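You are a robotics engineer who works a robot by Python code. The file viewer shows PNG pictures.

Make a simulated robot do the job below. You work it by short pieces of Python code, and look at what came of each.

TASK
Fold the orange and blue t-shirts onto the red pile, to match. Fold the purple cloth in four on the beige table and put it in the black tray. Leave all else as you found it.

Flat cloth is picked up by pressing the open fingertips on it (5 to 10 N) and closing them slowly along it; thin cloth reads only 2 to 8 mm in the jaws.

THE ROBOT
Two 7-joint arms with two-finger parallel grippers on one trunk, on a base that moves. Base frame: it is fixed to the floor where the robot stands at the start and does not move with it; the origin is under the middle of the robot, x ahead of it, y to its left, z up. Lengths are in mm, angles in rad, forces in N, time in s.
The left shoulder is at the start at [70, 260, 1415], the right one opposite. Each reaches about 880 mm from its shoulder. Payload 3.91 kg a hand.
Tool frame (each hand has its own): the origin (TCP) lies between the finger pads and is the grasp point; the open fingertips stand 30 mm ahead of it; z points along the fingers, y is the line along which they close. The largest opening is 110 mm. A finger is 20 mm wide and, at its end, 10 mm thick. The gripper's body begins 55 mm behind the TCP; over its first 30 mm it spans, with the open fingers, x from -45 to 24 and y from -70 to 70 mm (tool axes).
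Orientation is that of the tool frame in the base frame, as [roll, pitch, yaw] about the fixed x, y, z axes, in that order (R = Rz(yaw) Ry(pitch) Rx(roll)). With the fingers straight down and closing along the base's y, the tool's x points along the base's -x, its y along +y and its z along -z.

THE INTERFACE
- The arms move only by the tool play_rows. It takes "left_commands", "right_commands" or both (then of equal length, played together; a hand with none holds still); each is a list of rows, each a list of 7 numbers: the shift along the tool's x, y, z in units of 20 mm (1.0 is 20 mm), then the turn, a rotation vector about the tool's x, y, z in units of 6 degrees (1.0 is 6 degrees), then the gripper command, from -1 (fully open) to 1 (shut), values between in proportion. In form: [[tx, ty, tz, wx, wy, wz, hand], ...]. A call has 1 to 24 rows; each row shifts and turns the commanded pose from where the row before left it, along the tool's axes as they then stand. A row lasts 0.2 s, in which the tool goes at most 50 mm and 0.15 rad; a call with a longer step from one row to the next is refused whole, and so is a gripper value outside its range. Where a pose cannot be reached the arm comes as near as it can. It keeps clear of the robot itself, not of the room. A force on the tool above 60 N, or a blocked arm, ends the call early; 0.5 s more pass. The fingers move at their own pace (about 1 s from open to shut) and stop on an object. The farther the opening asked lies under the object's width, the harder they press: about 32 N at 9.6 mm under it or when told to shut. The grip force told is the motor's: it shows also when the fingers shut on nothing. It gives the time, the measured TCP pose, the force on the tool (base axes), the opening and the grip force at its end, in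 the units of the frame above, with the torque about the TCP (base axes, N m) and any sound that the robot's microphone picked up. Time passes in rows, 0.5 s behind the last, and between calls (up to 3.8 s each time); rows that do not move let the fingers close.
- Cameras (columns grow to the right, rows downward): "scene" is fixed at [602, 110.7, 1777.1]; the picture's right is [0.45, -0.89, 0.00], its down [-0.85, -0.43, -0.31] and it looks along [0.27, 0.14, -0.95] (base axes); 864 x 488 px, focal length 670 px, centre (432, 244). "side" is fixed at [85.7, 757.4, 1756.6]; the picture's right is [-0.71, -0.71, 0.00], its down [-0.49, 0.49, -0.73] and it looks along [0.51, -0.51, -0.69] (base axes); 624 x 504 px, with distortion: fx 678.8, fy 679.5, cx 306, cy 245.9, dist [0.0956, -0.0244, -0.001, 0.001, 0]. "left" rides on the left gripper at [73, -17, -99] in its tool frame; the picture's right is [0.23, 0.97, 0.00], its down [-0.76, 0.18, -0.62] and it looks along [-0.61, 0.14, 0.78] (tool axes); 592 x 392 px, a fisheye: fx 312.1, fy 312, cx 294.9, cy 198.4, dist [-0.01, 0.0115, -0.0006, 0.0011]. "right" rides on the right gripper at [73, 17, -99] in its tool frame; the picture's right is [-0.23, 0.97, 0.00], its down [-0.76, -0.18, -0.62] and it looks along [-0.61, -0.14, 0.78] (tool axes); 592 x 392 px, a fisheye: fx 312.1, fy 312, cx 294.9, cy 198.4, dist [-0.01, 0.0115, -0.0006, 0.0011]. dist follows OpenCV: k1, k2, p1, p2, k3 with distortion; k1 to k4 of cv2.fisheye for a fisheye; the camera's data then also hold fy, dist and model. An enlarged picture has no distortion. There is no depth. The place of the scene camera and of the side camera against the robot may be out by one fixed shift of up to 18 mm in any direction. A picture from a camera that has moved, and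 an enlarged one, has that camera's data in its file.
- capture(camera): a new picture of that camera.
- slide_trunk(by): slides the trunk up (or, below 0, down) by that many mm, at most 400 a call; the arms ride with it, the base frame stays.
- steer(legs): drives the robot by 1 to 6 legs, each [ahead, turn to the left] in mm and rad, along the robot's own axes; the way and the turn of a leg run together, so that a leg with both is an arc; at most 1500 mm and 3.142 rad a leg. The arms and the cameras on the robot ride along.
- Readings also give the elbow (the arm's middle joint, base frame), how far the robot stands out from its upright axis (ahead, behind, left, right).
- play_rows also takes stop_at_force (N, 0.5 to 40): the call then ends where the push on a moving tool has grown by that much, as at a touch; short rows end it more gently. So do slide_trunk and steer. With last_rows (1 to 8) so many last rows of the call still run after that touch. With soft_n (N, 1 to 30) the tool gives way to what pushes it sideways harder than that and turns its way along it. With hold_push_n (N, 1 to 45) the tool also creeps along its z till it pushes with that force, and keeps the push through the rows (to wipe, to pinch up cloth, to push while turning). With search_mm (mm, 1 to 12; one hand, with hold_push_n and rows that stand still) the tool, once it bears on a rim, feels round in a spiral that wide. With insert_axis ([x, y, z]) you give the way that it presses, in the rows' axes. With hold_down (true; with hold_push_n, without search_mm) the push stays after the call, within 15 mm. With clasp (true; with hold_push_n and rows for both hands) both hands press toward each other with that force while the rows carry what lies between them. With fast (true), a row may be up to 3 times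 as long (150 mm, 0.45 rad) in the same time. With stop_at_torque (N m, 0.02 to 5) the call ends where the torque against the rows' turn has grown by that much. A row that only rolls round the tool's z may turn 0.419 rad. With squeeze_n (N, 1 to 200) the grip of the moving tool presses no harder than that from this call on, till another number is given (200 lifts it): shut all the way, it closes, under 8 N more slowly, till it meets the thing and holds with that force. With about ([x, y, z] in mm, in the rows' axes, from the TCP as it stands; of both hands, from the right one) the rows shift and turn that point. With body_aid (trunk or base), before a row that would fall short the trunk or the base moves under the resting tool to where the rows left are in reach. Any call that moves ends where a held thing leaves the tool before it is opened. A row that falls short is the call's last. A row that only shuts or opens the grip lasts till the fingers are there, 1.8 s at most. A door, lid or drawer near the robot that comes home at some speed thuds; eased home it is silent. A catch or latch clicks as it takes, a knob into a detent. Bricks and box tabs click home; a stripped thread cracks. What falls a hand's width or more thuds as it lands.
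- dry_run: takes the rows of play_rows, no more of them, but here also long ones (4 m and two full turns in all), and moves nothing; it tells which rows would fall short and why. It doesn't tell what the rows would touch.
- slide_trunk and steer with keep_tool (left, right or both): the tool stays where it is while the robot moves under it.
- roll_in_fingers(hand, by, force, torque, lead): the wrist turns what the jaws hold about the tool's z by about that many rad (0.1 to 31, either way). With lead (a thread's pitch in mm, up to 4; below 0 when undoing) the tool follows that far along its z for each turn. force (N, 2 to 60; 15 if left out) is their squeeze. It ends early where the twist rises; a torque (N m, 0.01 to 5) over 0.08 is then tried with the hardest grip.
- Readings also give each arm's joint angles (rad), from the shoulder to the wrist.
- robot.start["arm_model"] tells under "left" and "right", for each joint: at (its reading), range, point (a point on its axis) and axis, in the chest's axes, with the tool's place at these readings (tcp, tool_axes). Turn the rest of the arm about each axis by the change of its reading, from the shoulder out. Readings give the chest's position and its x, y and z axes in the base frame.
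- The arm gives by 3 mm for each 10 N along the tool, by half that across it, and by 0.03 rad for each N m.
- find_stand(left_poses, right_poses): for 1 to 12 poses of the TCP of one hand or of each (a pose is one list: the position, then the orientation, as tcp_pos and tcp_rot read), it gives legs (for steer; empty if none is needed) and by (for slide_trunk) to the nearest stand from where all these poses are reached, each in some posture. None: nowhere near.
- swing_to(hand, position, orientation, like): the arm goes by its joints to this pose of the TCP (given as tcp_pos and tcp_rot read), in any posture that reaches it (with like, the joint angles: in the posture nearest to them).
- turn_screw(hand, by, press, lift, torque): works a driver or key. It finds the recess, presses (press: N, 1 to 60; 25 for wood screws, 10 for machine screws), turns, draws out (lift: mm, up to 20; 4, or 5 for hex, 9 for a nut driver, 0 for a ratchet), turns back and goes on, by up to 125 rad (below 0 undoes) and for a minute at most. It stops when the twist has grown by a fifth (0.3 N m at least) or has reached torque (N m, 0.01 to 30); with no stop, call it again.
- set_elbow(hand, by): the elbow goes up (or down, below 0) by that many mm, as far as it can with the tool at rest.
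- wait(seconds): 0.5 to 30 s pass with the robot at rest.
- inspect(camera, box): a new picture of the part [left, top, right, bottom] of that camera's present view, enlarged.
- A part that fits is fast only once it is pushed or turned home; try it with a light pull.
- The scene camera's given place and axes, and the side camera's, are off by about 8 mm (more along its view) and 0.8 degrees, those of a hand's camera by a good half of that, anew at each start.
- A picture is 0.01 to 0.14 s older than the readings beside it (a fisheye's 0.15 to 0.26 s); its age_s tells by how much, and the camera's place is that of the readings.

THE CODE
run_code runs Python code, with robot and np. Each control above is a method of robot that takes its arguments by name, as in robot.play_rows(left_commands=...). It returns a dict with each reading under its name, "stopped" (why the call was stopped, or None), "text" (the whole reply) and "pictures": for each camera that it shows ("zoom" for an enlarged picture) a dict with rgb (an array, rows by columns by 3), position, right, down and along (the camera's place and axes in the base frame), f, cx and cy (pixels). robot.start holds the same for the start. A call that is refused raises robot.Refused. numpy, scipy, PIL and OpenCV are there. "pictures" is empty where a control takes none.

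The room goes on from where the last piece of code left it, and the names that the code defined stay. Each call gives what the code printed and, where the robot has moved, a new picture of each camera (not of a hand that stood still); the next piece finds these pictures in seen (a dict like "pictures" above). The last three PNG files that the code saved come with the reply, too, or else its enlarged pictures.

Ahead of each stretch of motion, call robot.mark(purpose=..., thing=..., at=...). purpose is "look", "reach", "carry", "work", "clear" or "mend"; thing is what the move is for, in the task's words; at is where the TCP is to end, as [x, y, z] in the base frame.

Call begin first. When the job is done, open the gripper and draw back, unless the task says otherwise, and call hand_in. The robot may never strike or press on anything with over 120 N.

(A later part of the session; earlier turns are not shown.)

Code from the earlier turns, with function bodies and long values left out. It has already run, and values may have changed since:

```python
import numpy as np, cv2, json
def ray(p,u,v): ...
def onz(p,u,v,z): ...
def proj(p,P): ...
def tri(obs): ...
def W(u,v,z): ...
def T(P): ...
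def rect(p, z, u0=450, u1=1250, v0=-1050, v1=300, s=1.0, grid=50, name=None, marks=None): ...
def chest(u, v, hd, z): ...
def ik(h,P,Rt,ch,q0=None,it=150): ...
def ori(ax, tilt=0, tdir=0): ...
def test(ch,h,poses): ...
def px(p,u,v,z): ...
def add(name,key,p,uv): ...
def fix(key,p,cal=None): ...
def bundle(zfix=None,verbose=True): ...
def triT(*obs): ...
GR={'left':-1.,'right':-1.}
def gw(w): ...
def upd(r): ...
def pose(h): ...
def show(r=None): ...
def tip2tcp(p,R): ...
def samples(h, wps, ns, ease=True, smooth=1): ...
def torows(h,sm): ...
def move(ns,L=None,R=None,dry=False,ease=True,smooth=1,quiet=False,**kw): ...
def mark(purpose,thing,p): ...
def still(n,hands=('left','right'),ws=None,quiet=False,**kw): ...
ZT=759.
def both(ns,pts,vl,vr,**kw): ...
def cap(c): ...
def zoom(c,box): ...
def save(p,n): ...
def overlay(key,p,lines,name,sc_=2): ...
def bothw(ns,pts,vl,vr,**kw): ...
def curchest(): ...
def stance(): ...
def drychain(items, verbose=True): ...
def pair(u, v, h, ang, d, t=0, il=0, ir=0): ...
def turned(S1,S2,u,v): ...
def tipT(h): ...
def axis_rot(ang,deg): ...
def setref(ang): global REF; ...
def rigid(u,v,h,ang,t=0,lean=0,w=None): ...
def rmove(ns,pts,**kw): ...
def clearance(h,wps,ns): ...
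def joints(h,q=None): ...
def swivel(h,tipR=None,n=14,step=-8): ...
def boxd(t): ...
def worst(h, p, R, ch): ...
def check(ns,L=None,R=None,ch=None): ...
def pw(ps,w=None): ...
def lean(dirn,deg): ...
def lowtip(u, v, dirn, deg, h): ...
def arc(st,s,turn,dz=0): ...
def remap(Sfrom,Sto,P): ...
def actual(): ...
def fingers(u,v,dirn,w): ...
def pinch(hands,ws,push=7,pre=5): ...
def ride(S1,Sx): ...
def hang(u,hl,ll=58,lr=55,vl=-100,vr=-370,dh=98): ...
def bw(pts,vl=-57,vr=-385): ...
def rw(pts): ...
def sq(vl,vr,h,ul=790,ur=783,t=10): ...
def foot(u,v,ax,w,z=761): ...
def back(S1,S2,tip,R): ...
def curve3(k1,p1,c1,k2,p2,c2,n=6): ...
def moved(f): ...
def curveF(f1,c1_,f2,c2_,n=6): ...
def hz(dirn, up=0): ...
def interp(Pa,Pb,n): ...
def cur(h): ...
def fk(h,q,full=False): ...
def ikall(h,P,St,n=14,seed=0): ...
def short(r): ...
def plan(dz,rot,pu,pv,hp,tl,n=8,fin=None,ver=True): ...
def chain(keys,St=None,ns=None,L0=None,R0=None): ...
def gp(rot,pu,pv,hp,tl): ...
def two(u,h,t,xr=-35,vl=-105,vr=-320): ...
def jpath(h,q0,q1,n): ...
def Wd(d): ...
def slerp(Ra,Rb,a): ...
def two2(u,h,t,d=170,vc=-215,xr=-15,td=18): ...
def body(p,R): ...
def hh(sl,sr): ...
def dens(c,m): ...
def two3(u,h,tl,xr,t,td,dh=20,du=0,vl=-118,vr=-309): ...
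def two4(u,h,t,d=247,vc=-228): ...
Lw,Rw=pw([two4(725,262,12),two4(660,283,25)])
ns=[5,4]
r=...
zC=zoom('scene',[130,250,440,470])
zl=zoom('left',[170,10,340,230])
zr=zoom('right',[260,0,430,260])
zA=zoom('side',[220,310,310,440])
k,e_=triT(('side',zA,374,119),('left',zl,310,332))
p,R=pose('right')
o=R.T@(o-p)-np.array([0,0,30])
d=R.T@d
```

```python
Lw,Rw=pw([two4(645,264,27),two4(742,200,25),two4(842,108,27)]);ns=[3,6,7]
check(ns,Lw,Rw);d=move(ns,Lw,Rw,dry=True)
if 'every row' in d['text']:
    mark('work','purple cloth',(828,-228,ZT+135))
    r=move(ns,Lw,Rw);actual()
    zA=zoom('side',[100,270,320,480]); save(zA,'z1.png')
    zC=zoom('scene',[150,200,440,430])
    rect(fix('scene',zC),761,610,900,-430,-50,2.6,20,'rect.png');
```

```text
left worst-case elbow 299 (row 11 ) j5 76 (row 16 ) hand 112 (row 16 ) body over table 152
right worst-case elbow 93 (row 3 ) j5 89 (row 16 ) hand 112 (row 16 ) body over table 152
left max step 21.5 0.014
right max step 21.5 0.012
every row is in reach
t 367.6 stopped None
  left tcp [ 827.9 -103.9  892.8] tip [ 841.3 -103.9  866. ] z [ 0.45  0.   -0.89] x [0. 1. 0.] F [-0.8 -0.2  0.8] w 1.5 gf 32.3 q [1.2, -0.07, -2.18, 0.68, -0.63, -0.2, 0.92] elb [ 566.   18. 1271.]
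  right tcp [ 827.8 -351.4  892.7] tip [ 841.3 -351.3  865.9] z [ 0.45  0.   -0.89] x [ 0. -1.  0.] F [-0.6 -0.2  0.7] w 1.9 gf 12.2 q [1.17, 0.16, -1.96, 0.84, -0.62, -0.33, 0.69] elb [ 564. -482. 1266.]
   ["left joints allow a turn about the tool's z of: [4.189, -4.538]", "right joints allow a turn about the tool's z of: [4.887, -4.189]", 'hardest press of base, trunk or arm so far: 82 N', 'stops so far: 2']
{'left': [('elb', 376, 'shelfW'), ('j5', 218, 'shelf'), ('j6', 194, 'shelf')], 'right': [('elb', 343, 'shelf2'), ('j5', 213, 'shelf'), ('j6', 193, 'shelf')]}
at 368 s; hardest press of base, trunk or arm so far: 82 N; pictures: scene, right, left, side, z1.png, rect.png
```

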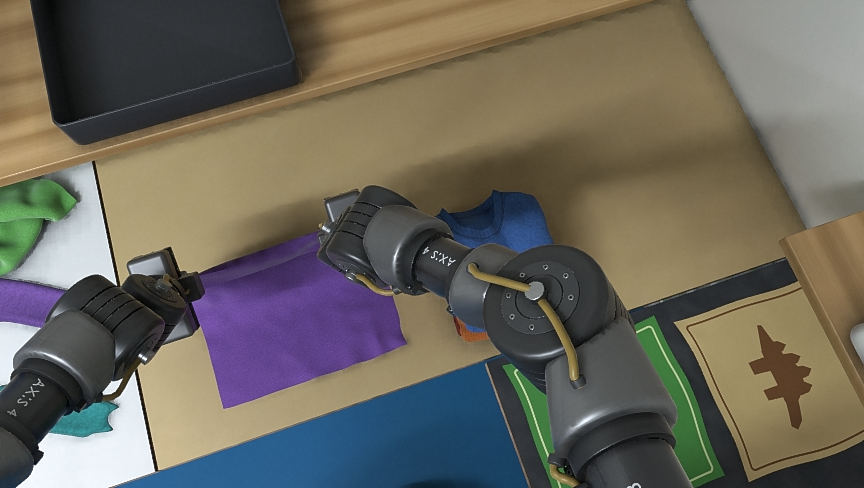

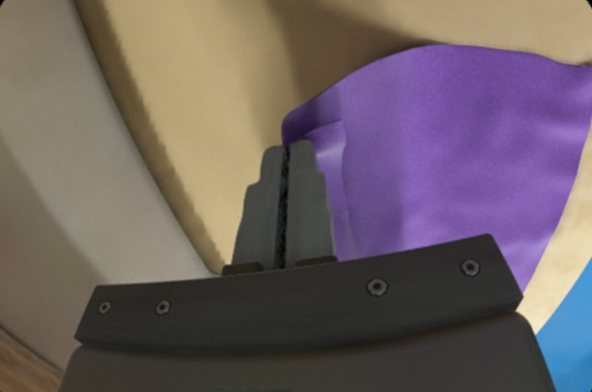

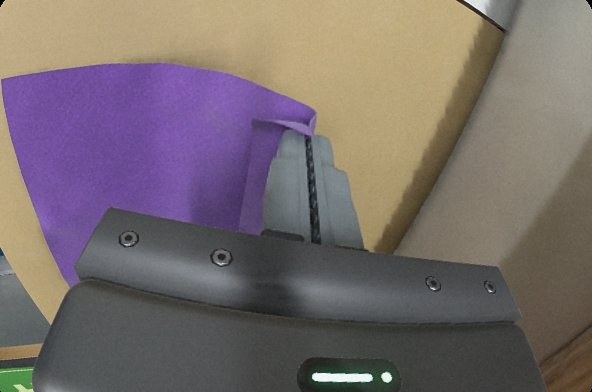

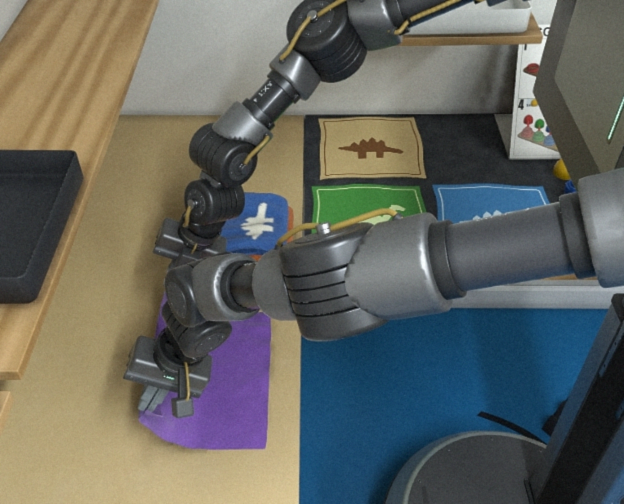

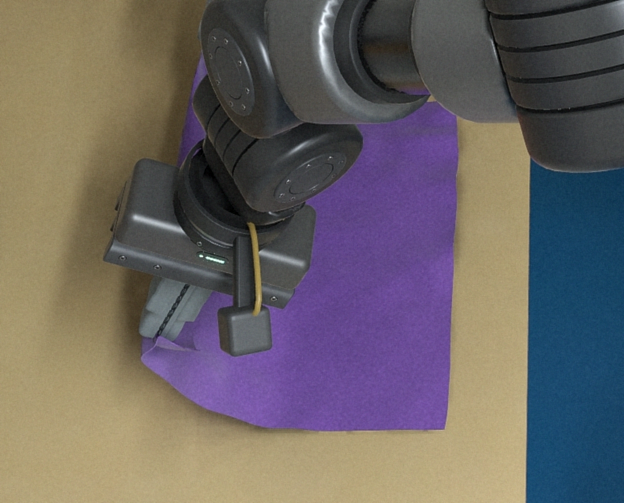

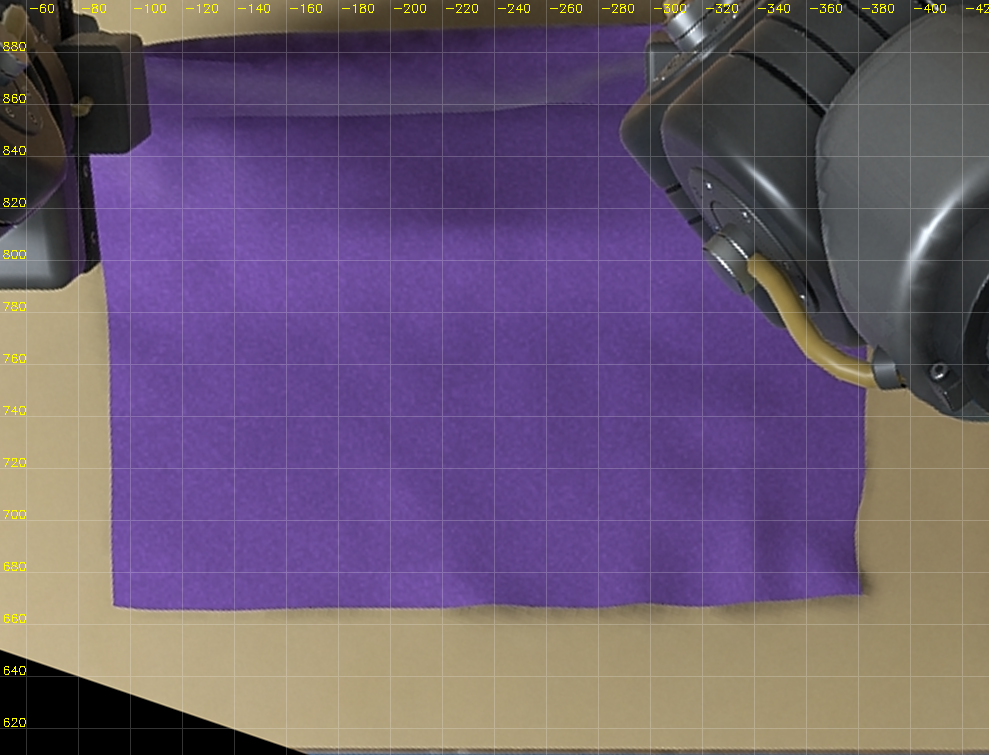

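```python
def two5(u,h,t,vc=-234,du=3,d=247): return ((u,vc+d/2,ZT+h),ori(90,t,0)),((u+du,vc-d/2,ZT+h),ori(-90,t,0))
Lw,Rw=pw([two5(792,100,17,-230,1),two5(738,66,6,-233,2),two5(712,24,0)]);ns=[4,4,4]
check(ns,Lw,Rw);d=move(ns,Lw,Rw,dry=True)
chain([two5(700,-3,0)],ns=[6])
if 'every row' in d['text']:
    mark('work','purple cloth',(705,-234,ZT+34))
    r=move(ns,Lw,Rw);actual()
    zC=zoom('scene',[150,200,440,430])
    rect(fix('scene',zC),763,610,900,-430,-50,2.6,20,'rect.png');
    zl=zoom('left',[170,0,480,250]); save(zl,'z1.png')
    zr=zoom('right',[120,0,430,250]); save(zr,'z2.png')
```

```text
left worst-case elbow 300 (row 3 ) j5 91 (row 1 ) hand 116 (row 1 ) body over table 109
right worst-case elbow 194 (row 5 ) j5 91 (row 1 ) hand 116 (row 1 ) body over table 109
left max step 14.6 0.051
right max step 14.4 0.051
every row is in reach
every row is in reach
     [304, 93, 130, 82] [210, 93, 129, 82]
t 370.8 stopped None
  left tcp [ 712.8 -110.7  812.6] tip [ 713.  -110.5  782.6] z [ 0.01  0.   -1.  ] x [-0.  1.  0.] F [-0.6 -0.   0.8] w 1.5 gf 31.4 q [1.0, -0.27, -2.49, 0.25, -0.77, 0.44, 0.99] elb [ 511.  -50. 1209.]
  right tcp [ 715.2 -357.6  813.6] tip [ 715.5 -357.6  783.6] z [ 0.01 -0.   -1.  ] x [-0. -1.  0.] F [-0.3 -0.4  0.7] w 1.9 gf 11.5 q [1.04, 0.04, -1.94, 0.54, -0.91, 0.01, 0.61] elb [ 541. -435. 1221.]
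   ["left joints allow a turn about the tool's z of: [4.014, -1.92]", "right joints allow a turn about the tool's z of: [5.061, -4.014]", 'hardest press of base, trunk or arm so far: 82 N', 'stops so far: 2']
{'left': [('elb', 430, 'shelfW'), ('j5', 252, 'shelf'), ('j6', 239, 'shelf')], 'right': [('elb', 369, 'shelf2'), ('j5', 223, 'shelf'), ('j6', 236, 'shelf')]}
at 371 s; hardest press of base, trunk or arm so far: 82 N; pictures: scene, right, left, side, rect.png, z1.png, z2.png
```

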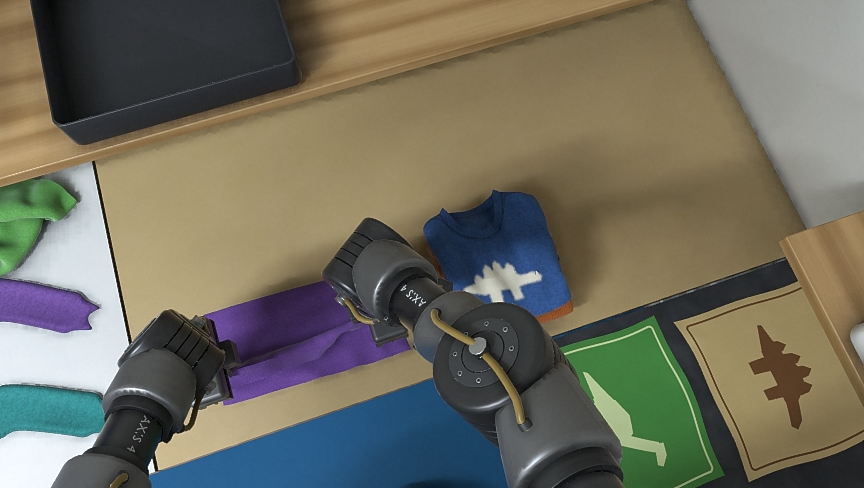

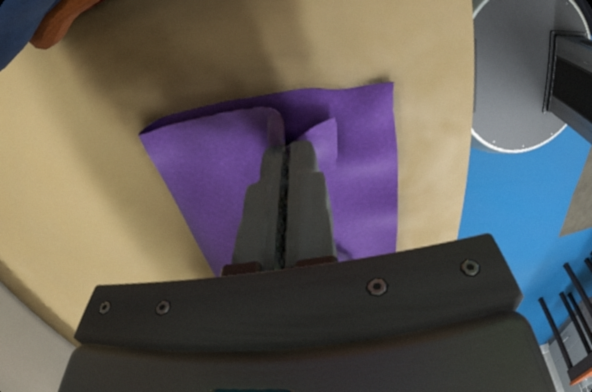

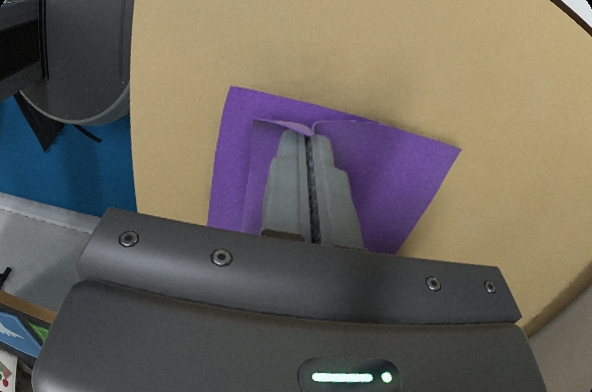

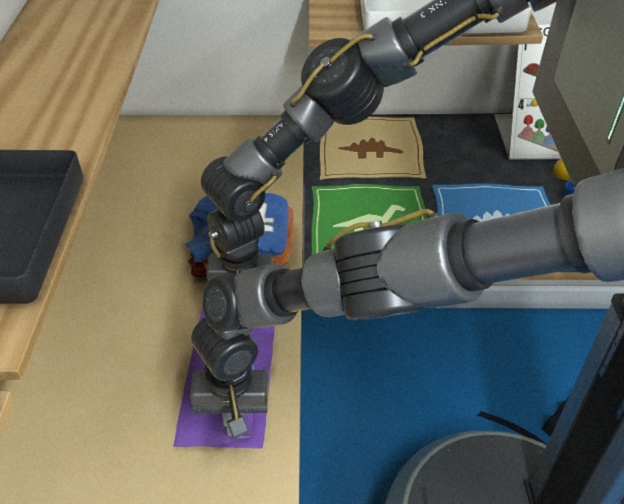

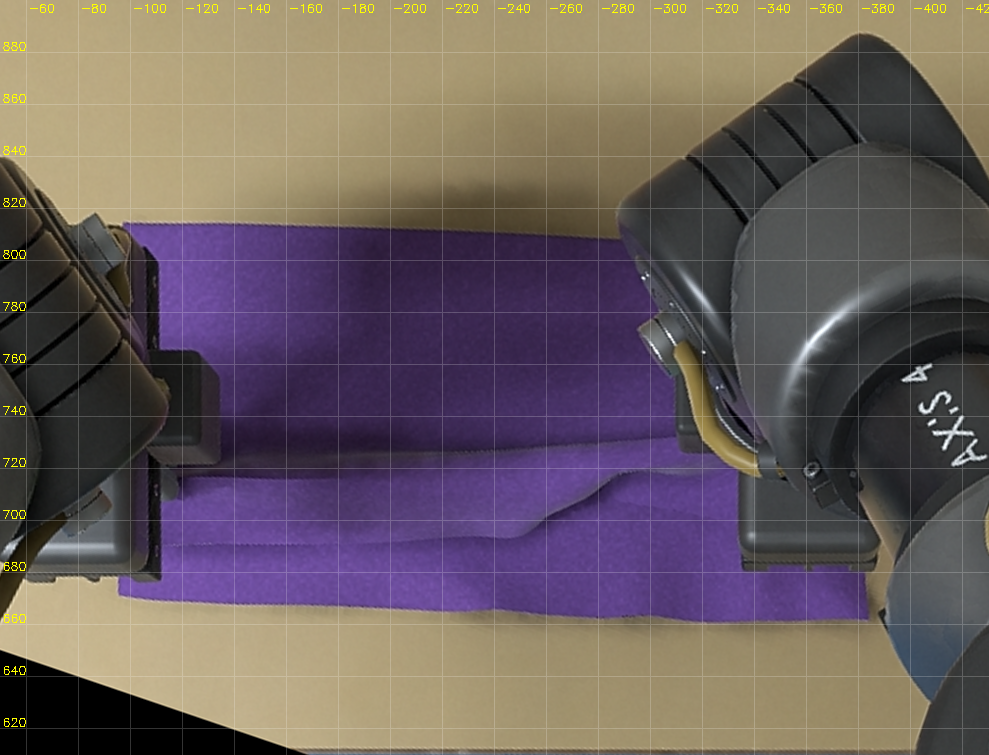

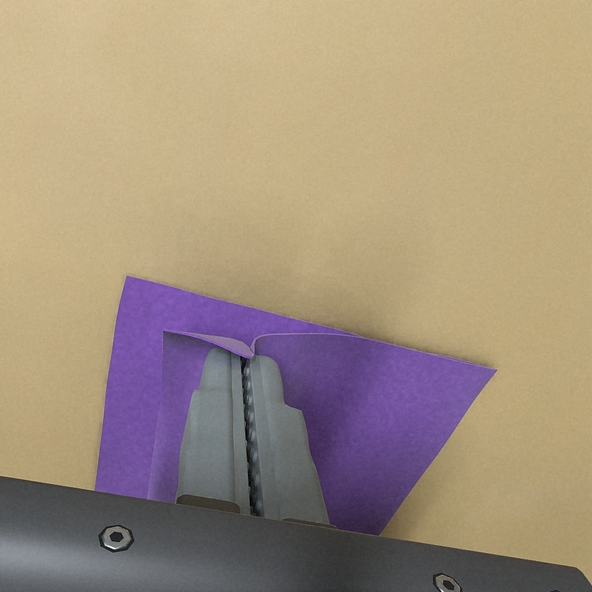

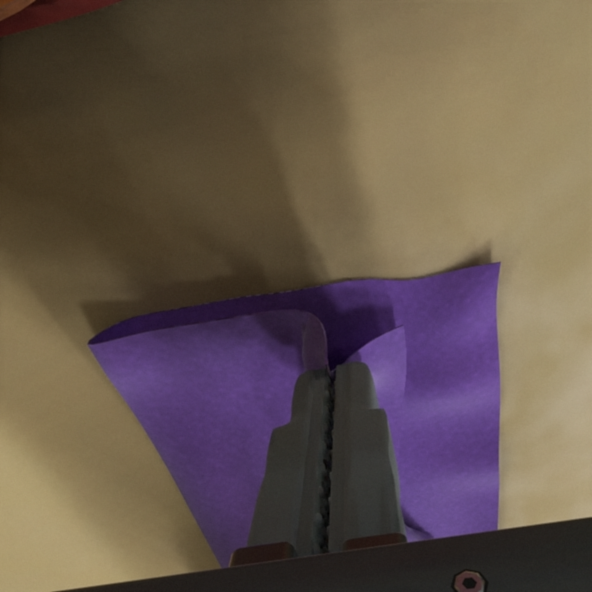

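```python
zC=zoom('scene',[270,305,400,385]); save(zC,'z1.png')
zA=zoom('side',[200,300,300,400]); save(zA,'z2.png')
zr=zoom('right',[290,100,410,270]); save(zr,'z3.png')
```

```text
at 371 s; hardest press of base, trunk or arm so far: 82 N; pictures: z1.png, z2.png, z3.png
```

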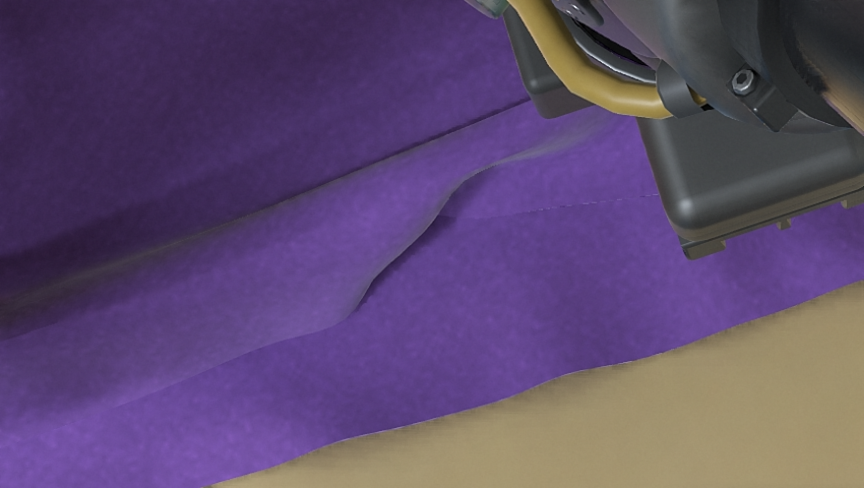

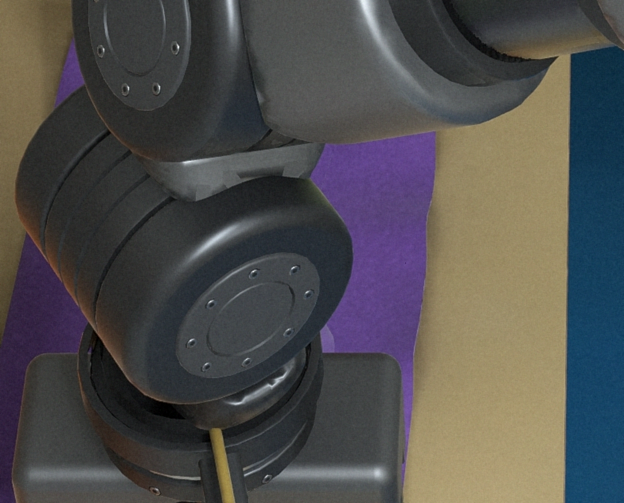

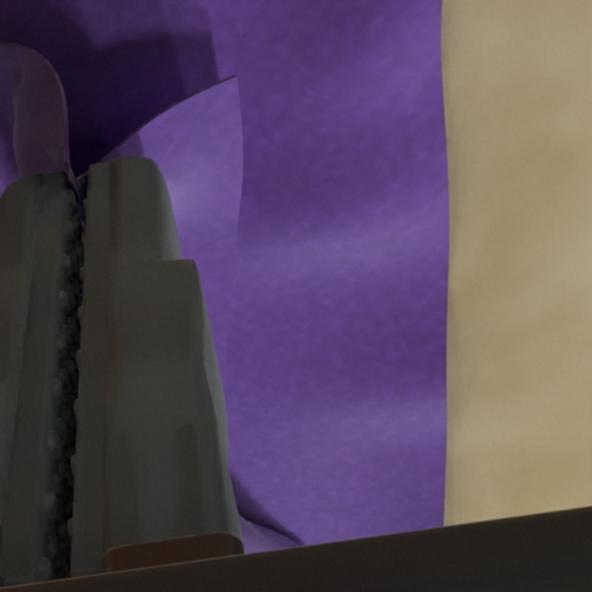

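```python
Lw=[((712,-110,ZT+7),ori(90),None)];Rw=[((713,-367,ZT+7),ori(-90),None)]
d=move(3,Lw,Rw,dry=True)
r=move(3,Lw,Rw,quiet=True)
def unpinch(W_=31,n=7,push=4,sl=-1,sr=1,pre=3,hands=('left','right')):
    a={}
    for h,s in(('left',sl),('right',sr)):
        if h in hands:
            a[h+'_commands']=[[0,0,0,0,0,0,1.0]]*pre+[[0,s*W_/2/n/20,0,0,0,0,gw(W_*(k+1)/n)] for k in range(n)];GR[h]=gw(W_)
    r=upd(robot.play_rows(**a,hold_push_n=push));show(r);return r
r=unpinch()
zl=zoom('left',[170,0,480,250]); save(zl,'z1.png')
zr=zoom('right',[120,0,430,250]); save(zr,'z2.png')
zC=zoom('scene',[150,200,440,430])
rect(fix('scene',zC),763,610,900,-430,-50,2.6,20,'rect.png');
```

```text
left max step 5.5 0.003
right max step 6.7 0.003
left hand would fall short: row 2, 3 (row 2: joint 3 at its end (1 is at the shoulder); short by 6.0 mm and 0.0 rad; another posture of the arm reaches the last pose; with body_aid the robot looks for a place from which the rows are in reach)
t 372.9 stopped None
  left tcp [ 709.9 -110.9  806.2] tip [ 710.1 -111.   776.2] z [ 0.01 -0.   -1.  ] x [-0.  1. -0.] F [-0.7 -0.7  0.6] w 1.5 gf 31.8 q [1.01, -0.26, -2.55, 0.31, -0.7, 0.45, 1.08] elb [ 513.  -44. 1210.]
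  right tcp [ 713.5 -364.   799.9] tip [ 713.4 -364.1  769.9] z [-0. -0. -1.] x [-0. -1.  0.] F [-0.4 -0.   1.7] w 1.9 gf 12.6 q [1.0, -0.04, -2.0, 0.35, -0.89, 0.13, 0.56] elb [ 530. -409. 1208.]
   ['left hand out of reach, approached as far as the arm can: row 3 (row 3: joint 3 at its end (1 is at the shoulder); short by 0.0 mm and 0.0 rad)', "left joints allow a turn about the tool's z of: [2.967, -0.524]", "right joints allow a turn about the tool's z of: [3.142, -4.014]", 'hardest press of base, trunk or arm so far: 82 N', 'stops so far: 2']
at 373 s; hardest press of base, trunk or arm so far: 82 N; pictures: scene, right, left, side, z1.png, z2.png, rect.png
```

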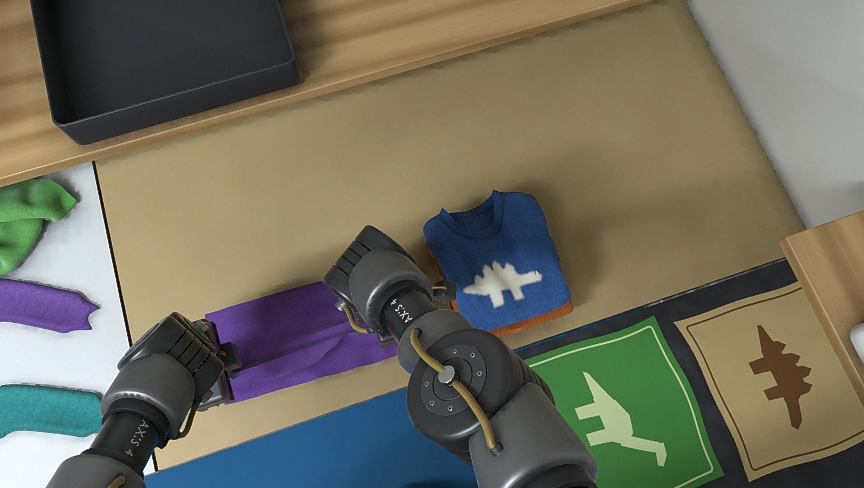

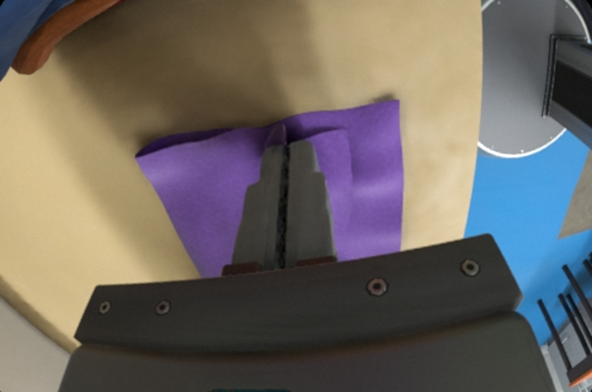

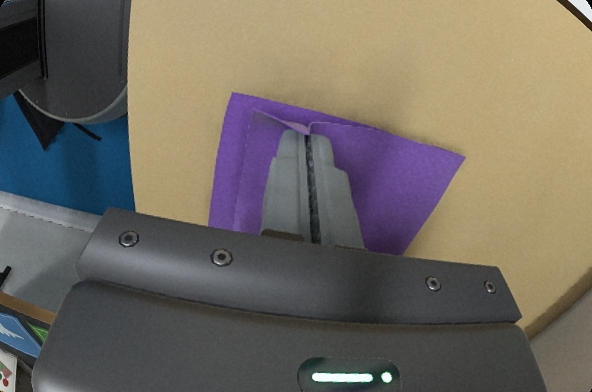

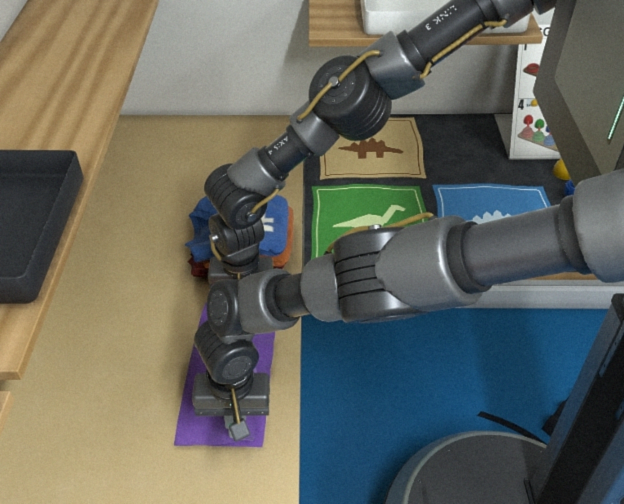

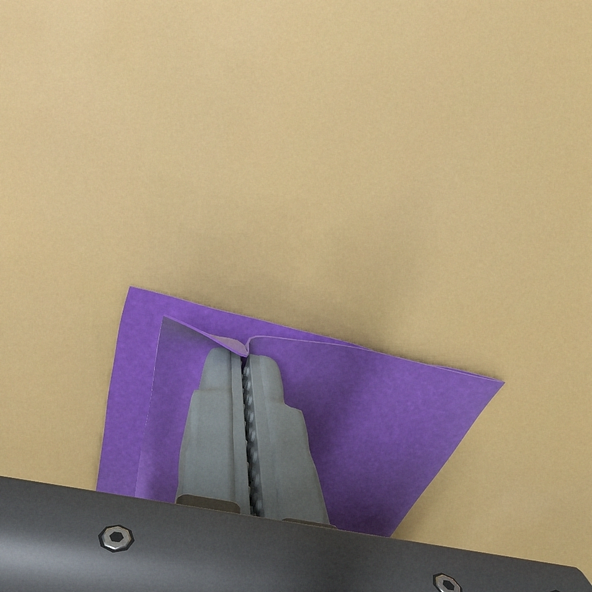

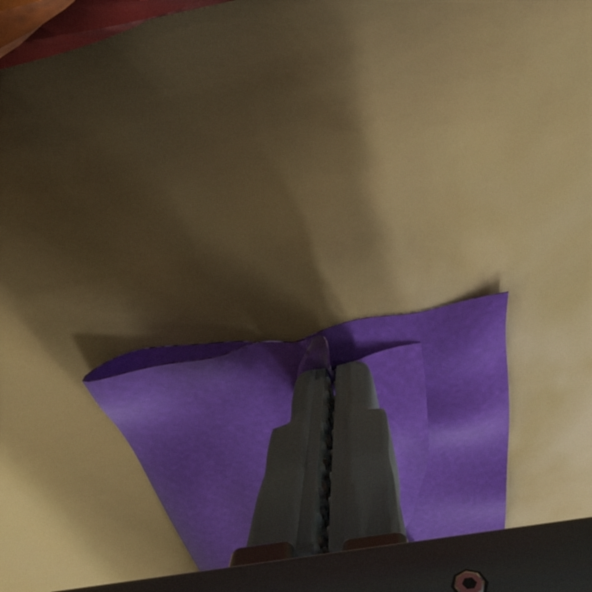

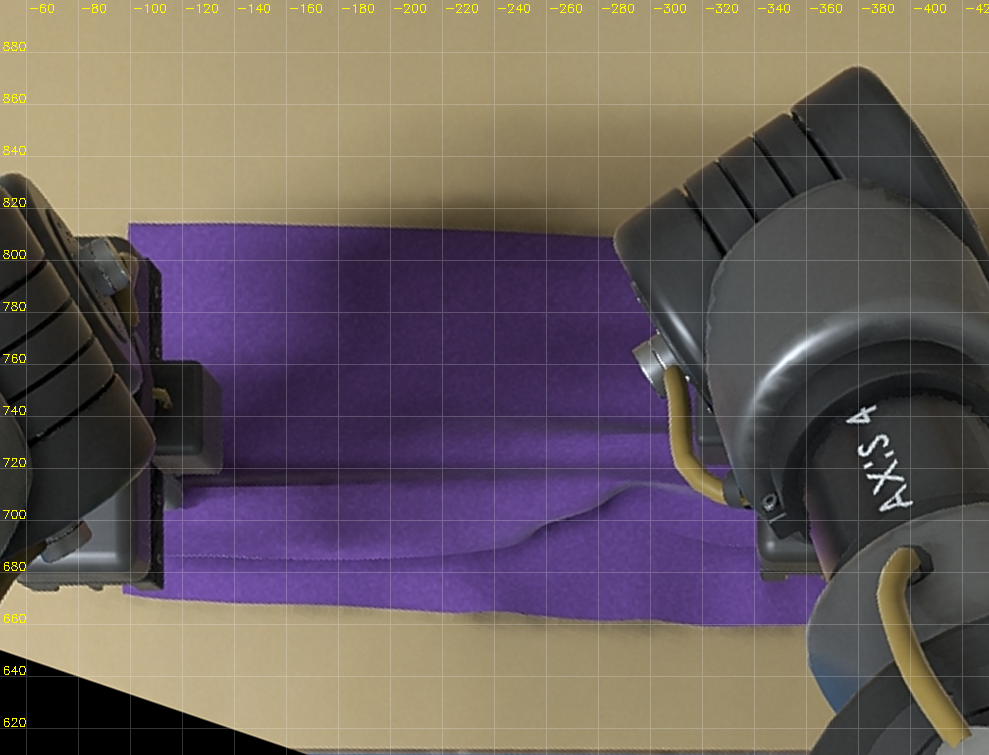

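```python
GR['left']=GR['right']=1.0
r=upd(robot.slide_trunk(by=-120,keep_tool='both')); show(r); actual()
Lw=[((711,-111,ZT+6),ori(90),None)];Rw=[((713,-366,ZT+6),ori(-90),None)]
d=move([2,3],Lw+[((695,-111,ZT-3),ori(90),None)],Rw+[((697,-366,ZT-3),ori(-90),None)],dry=True)
if 'every row' in d['text']:
    r=move(2,Lw,Rw,quiet=True)
    r=unpinch(W_=32,n=7)
zl=zoom('left',[170,0,480,250]); save(zl,'z1.png')
zr=zoom('right',[120,0,430,250]); save(zr,'z2.png')
zC=zoom('scene',[150,200,440,430])
rect(fix('scene',zC),763,610,900,-430,-50,2.6,20,'rect.png');
```

```text
t 375.7 stopped None
  left tcp [ 711.5 -110.6  805.5] tip [ 711.5 -110.7  775.5] z [-0. -0. -1.] x [-0.  1. -0.] F [-0.6 -0.6  0.4] w 1.5 gf 31.6 q [1.28, 0.02, -1.96, 0.98, -1.08, -0.03, 1.01] elb [ 581.   51. 1183.]
  right tcp [ 713.8 -363.9  800.6] tip [ 713.8 -364.   770.6] z [-0. -0. -1.] x [-0. -1.  0.] F [-0.2  0.2  1.1] w 1.9 gf 12.8 q [1.22, 0.25, -1.8, 1.08, -1.13, -0.15, 0.83] elb [ 569. -515. 1170.]
   ['hardest press of base, trunk or arm so far: 82 N', 'stops so far: 2']
{'left': [('elb', 354, 'shelfW'), ('j5', 222, 'shelf'), ('j6', 241, 'shelf')], 'right': [('elb', 278, 'shelf2'), ('j5', 213, 'shelf'), ('j6', 240, 'shelf')]}
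left max step 7.0 0.004
right max step 6.6 0.002
every row is in reach
t 378.8 stopped None
  left tcp [ 694.7 -110.9  793.5] tip [ 694.8 -110.9  763.5] z [ 0.  0. -1.] x [0. 1. 0.] F [-0.5  0.4  0.7] w 31.5 gf 0.1 q [1.25, 0.04, -1.96, 1.04, -1.07, -0.09, 1.04] elb [ 579.   57. 1174.]
  right tcp [ 696.7 -366.1  792.9] tip [ 696.8 -366.   762.9] z [ 0.  0. -1.] x [-0. -1. -0.] F [ 0.  -0.4  0.8] w 32.3 gf 0.4 q [1.2, 0.29, -1.8, 1.16, -1.12, -0.2, 0.87] elb [ 564. -530. 1163.]
   ["left joints allow a turn about the tool's z of: [4.363, -4.887]", "right joints allow a turn about the tool's z of: [2.443, -4.189]", 'hardest press of base, trunk or arm so far: 82 N', 'stops so far: 2']
at 379 s; hardest press of base, trunk or arm so far: 82 N; pictures: scene, right, left, side, z1.png, z2.png, rect.png
```

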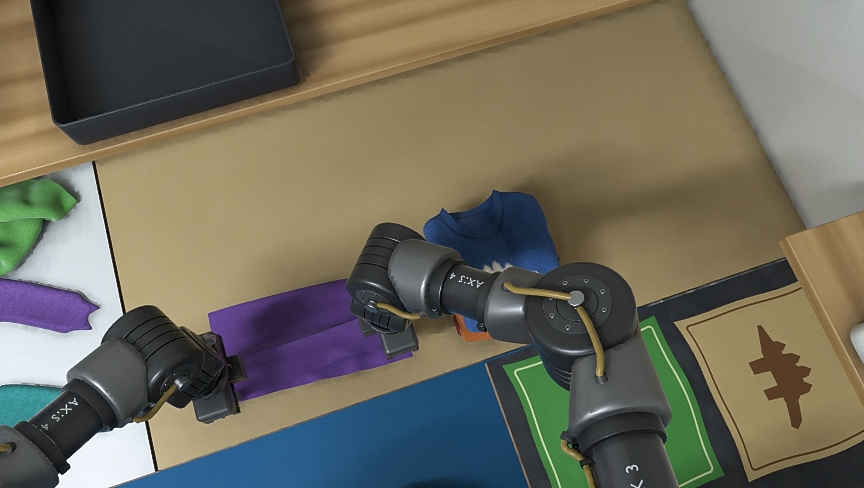

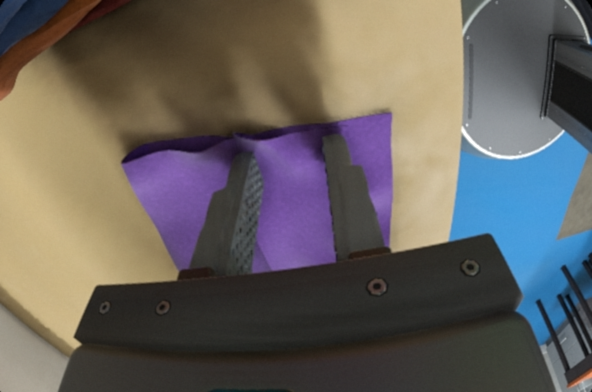

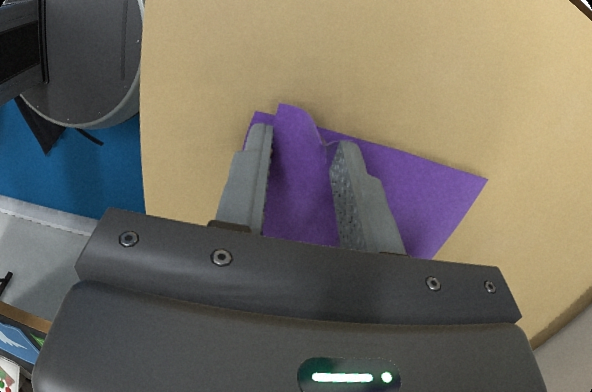

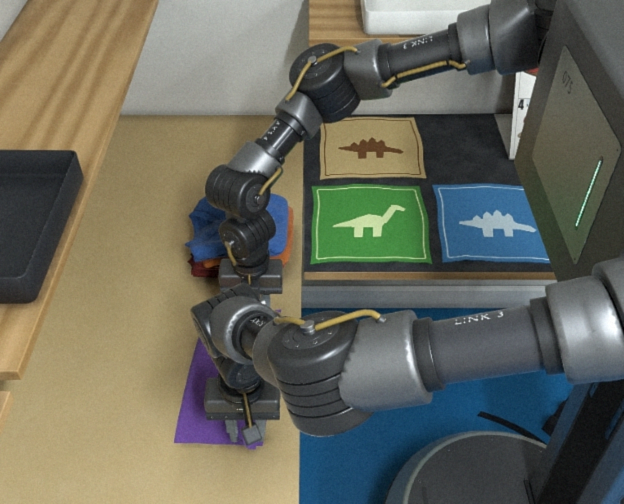

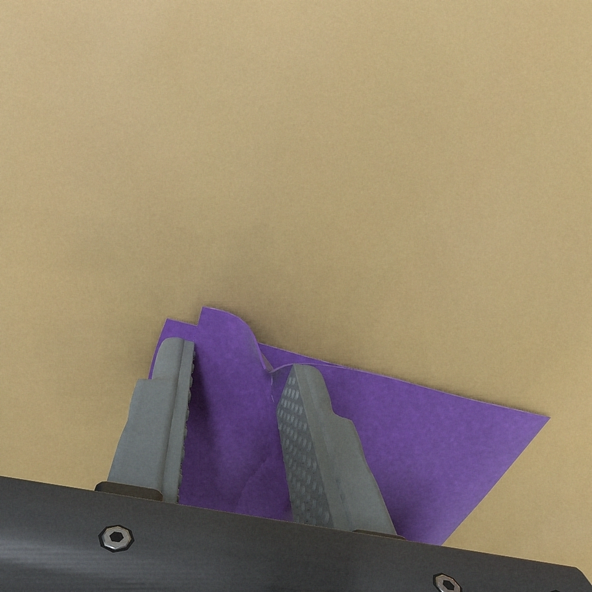

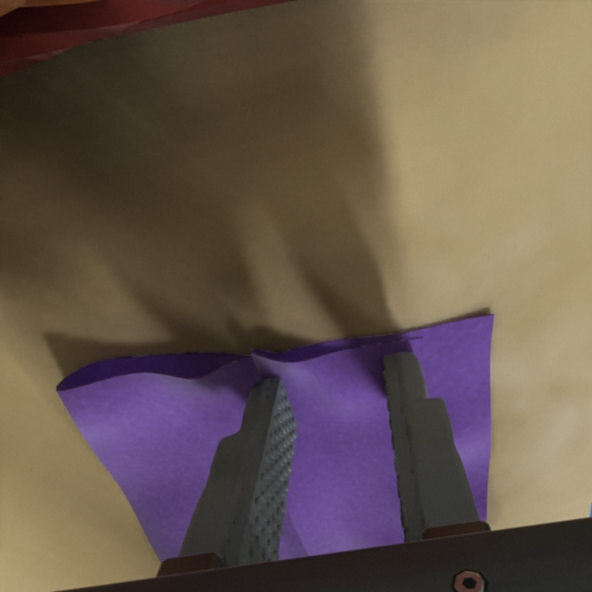

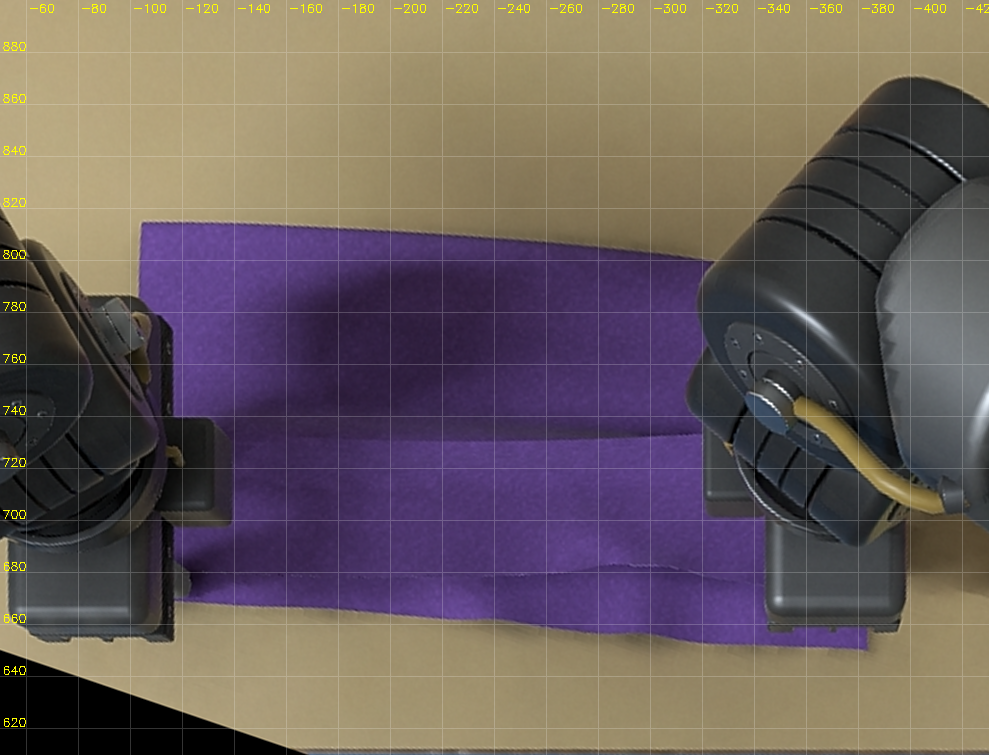

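```python
Lw=[((697,-112,ZT+20),ori(90),38),((718,-122,ZT+20),ori(88),54)];Rw=[((697,-366,ZT+22),ori(-90),38),((716,-362,ZT+22),ori(-93),58)]
ns=[2,3];d=move(ns,Lw,Rw,dry=True)
mark('work','purple cloth',(710,-240,ZT+32))
if 'every row' in d['text']: r=move(ns,Lw,Rw)
zl=zoom('left',[170,0,480,250]); save(zl,'z1.png')
zr=zoom('right',[120,0,430,250]); save(zr,'z2.png')
zC=zoom('scene',[150,200,440,430])
rect(fix('scene',zC),763,610,900,-430,-50,2.6,20,'rect.png');
```

```text
left max step 8.4 0.015
right max step 8.6 0.023
every row is in reach
t 380.3 stopped None
  left tcp [ 718.4 -121.8  808.7] tip [ 718.4 -121.9  778.7] z [-0. -0. -1.] x [ 0.03  1.   -0.  ] F [-0.8  0.2  0.4] w 54.6 gf 0.0 q [1.28, -0.02, -1.96, 0.92, -1.09, -0.01, 0.96] elb [ 581.   36. 1184.]
  right tcp [ 716.  -361.3  810.5] tip [ 715.8 -361.4  780.5] z [-0.01 -0.   -1.  ] x [-0.05 -1.    0.  ] F [-0.6 -0.8  0.6] w 58.4 gf 0.0 q [1.23, 0.26, -1.77, 1.09, -1.17, -0.16, 0.88] elb [ 571. -515. 1173.]
   ["left joints allow a turn about the tool's z of: [4.363, -4.712]", "right joints allow a turn about the tool's z of: [2.443, -4.363]", 'hardest press of base, trunk or arm so far: 82 N', 'stops so far: 2']
at 380 s; hardest press of base, trunk or arm so far: 82 N; pictures: scene, right, left, side, z1.png, z2.png, rect.png
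```

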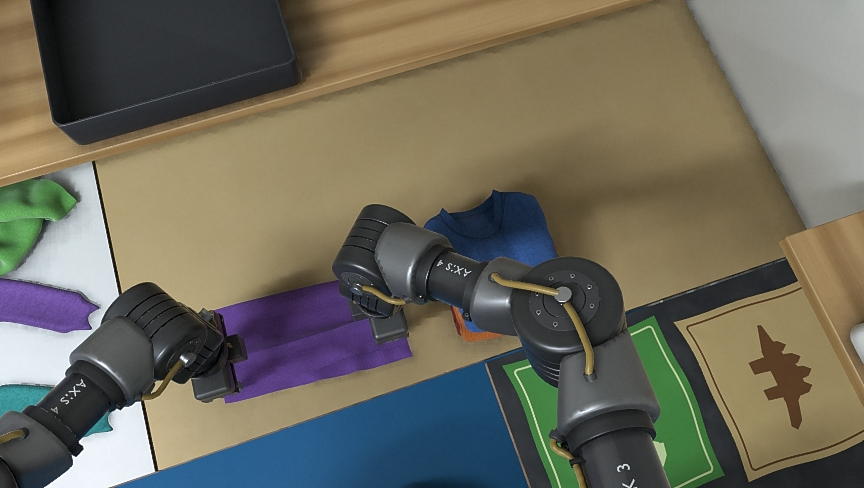

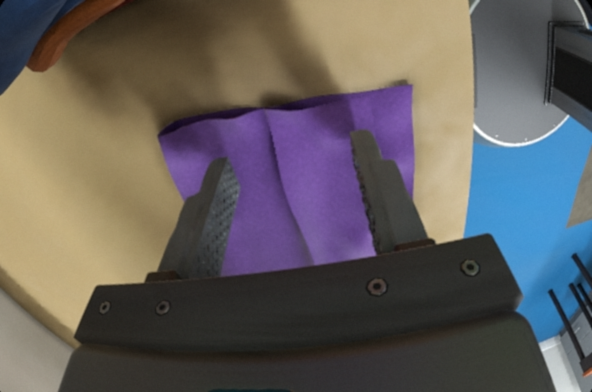

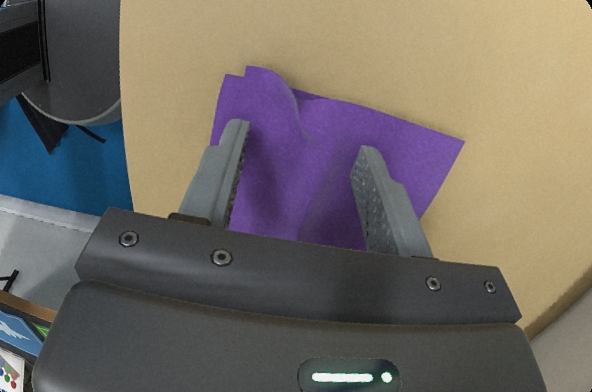

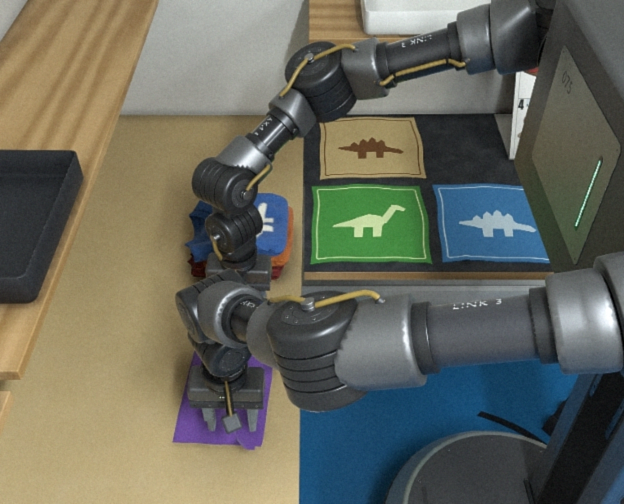

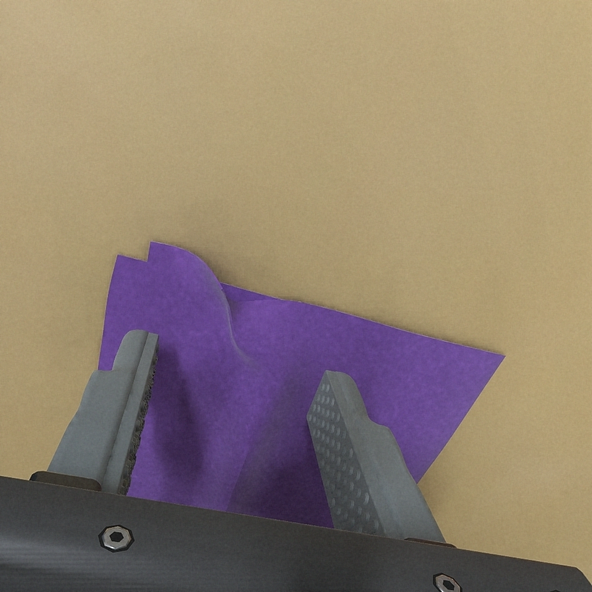

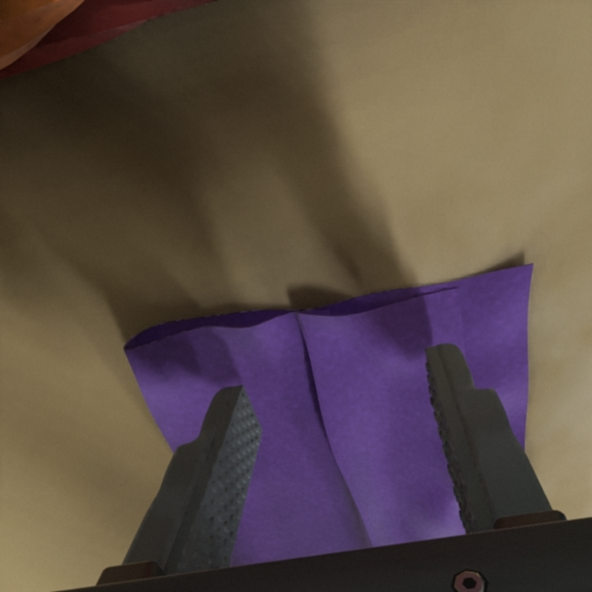

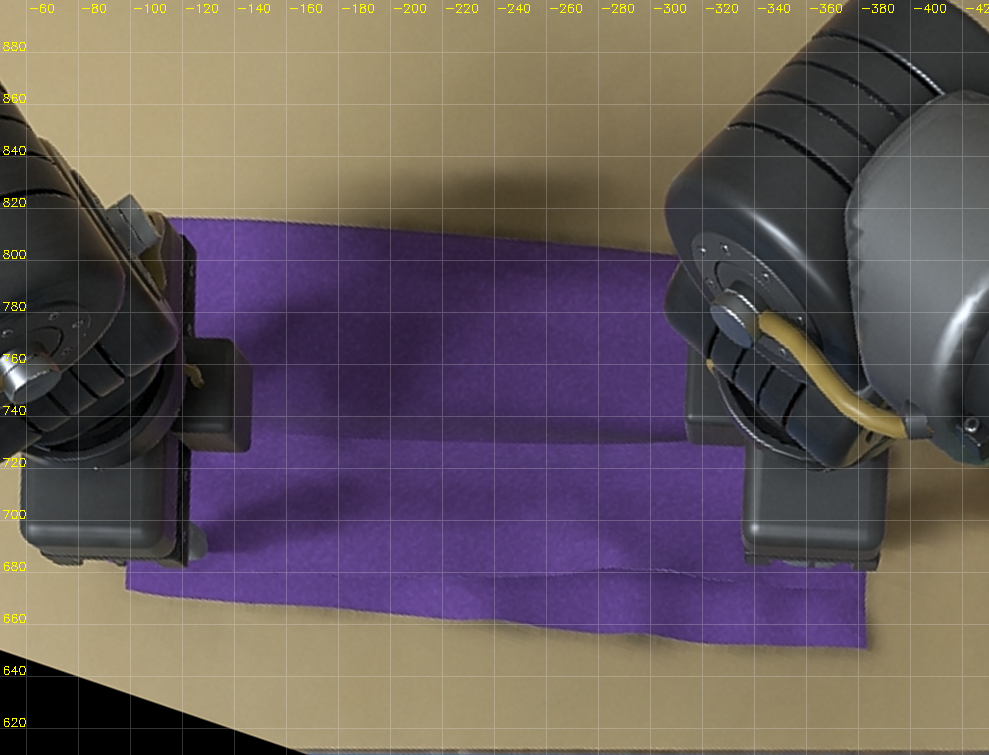

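```python
Lw=[((719,-118,ZT+6),ori(88),None)];Rw=[((716,-362,ZT+6),ori(-93),None)]
r=move(2,Lw,Rw,quiet=True)
a={}
for h,s,w0,dw,n in(('left',-1,54,10,2),('right',1,58,22,5)):
    rows=[[0,0,0,0,0,0,gw(w0)]]*4
    for k in range(5):
        kk=min(k+1,n);rows=rows+[[0,(s*dw/2/n/20 if k<n else 0),0,0,0,0,gw(w0+dw*kk/n)]]
    a[h+'_commands']=rows;GR[h]=gw(w0+dw)
r=upd(robot.play_rows(**a,hold_push_n=5));show(r)
zl=zoom('left',[170,0,480,250]); save(zl,'z1.png')
zr=zoom('right',[120,0,430,250]); save(zr,'z2.png')
zC=zoom('scene',[150,200,440,430])
rect(fix('scene',zC),763,610,900,-430,-50,2.6,20,'rect.png');
```

```text
t 383.3 stopped None
  left tcp [ 713.3 -117.9  791.8] tip [ 713.3 -117.8  761.8] z [ 0.  0. -1.] x [0.04 1.   0.  ] F [1.1 0.6 5.9] w 64.3 gf 0.0 q [1.25, -0.02, -1.98, 0.89, -1.06, -0.02, 0.94] elb [ 576.   34. 1173.]
  right tcp [ 704.8 -361.8  791.7] tip [ 704.9 -361.8  761.7] z [ 0. -0. -1.] x [-0.05 -1.    0.  ] F [ 0.5 -0.8  3.4] w 80.2 gf 0.0 q [1.19, 0.26, -1.78, 1.09, -1.13, -0.19, 0.88] elb [ 565. -517. 1160.]
   ["left joints allow a turn about the tool's z of: [4.363, -4.538]", "right joints allow a turn about the tool's z of: [2.443, -4.363]", 'hardest press of base, trunk or arm so far: 82 N', 'stops so far: 2']
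at 383 s; hardest press of base, trunk or arm so far: 82 N; pictures: scene, right, left, side, z1.png, z2.png, rect.png
```

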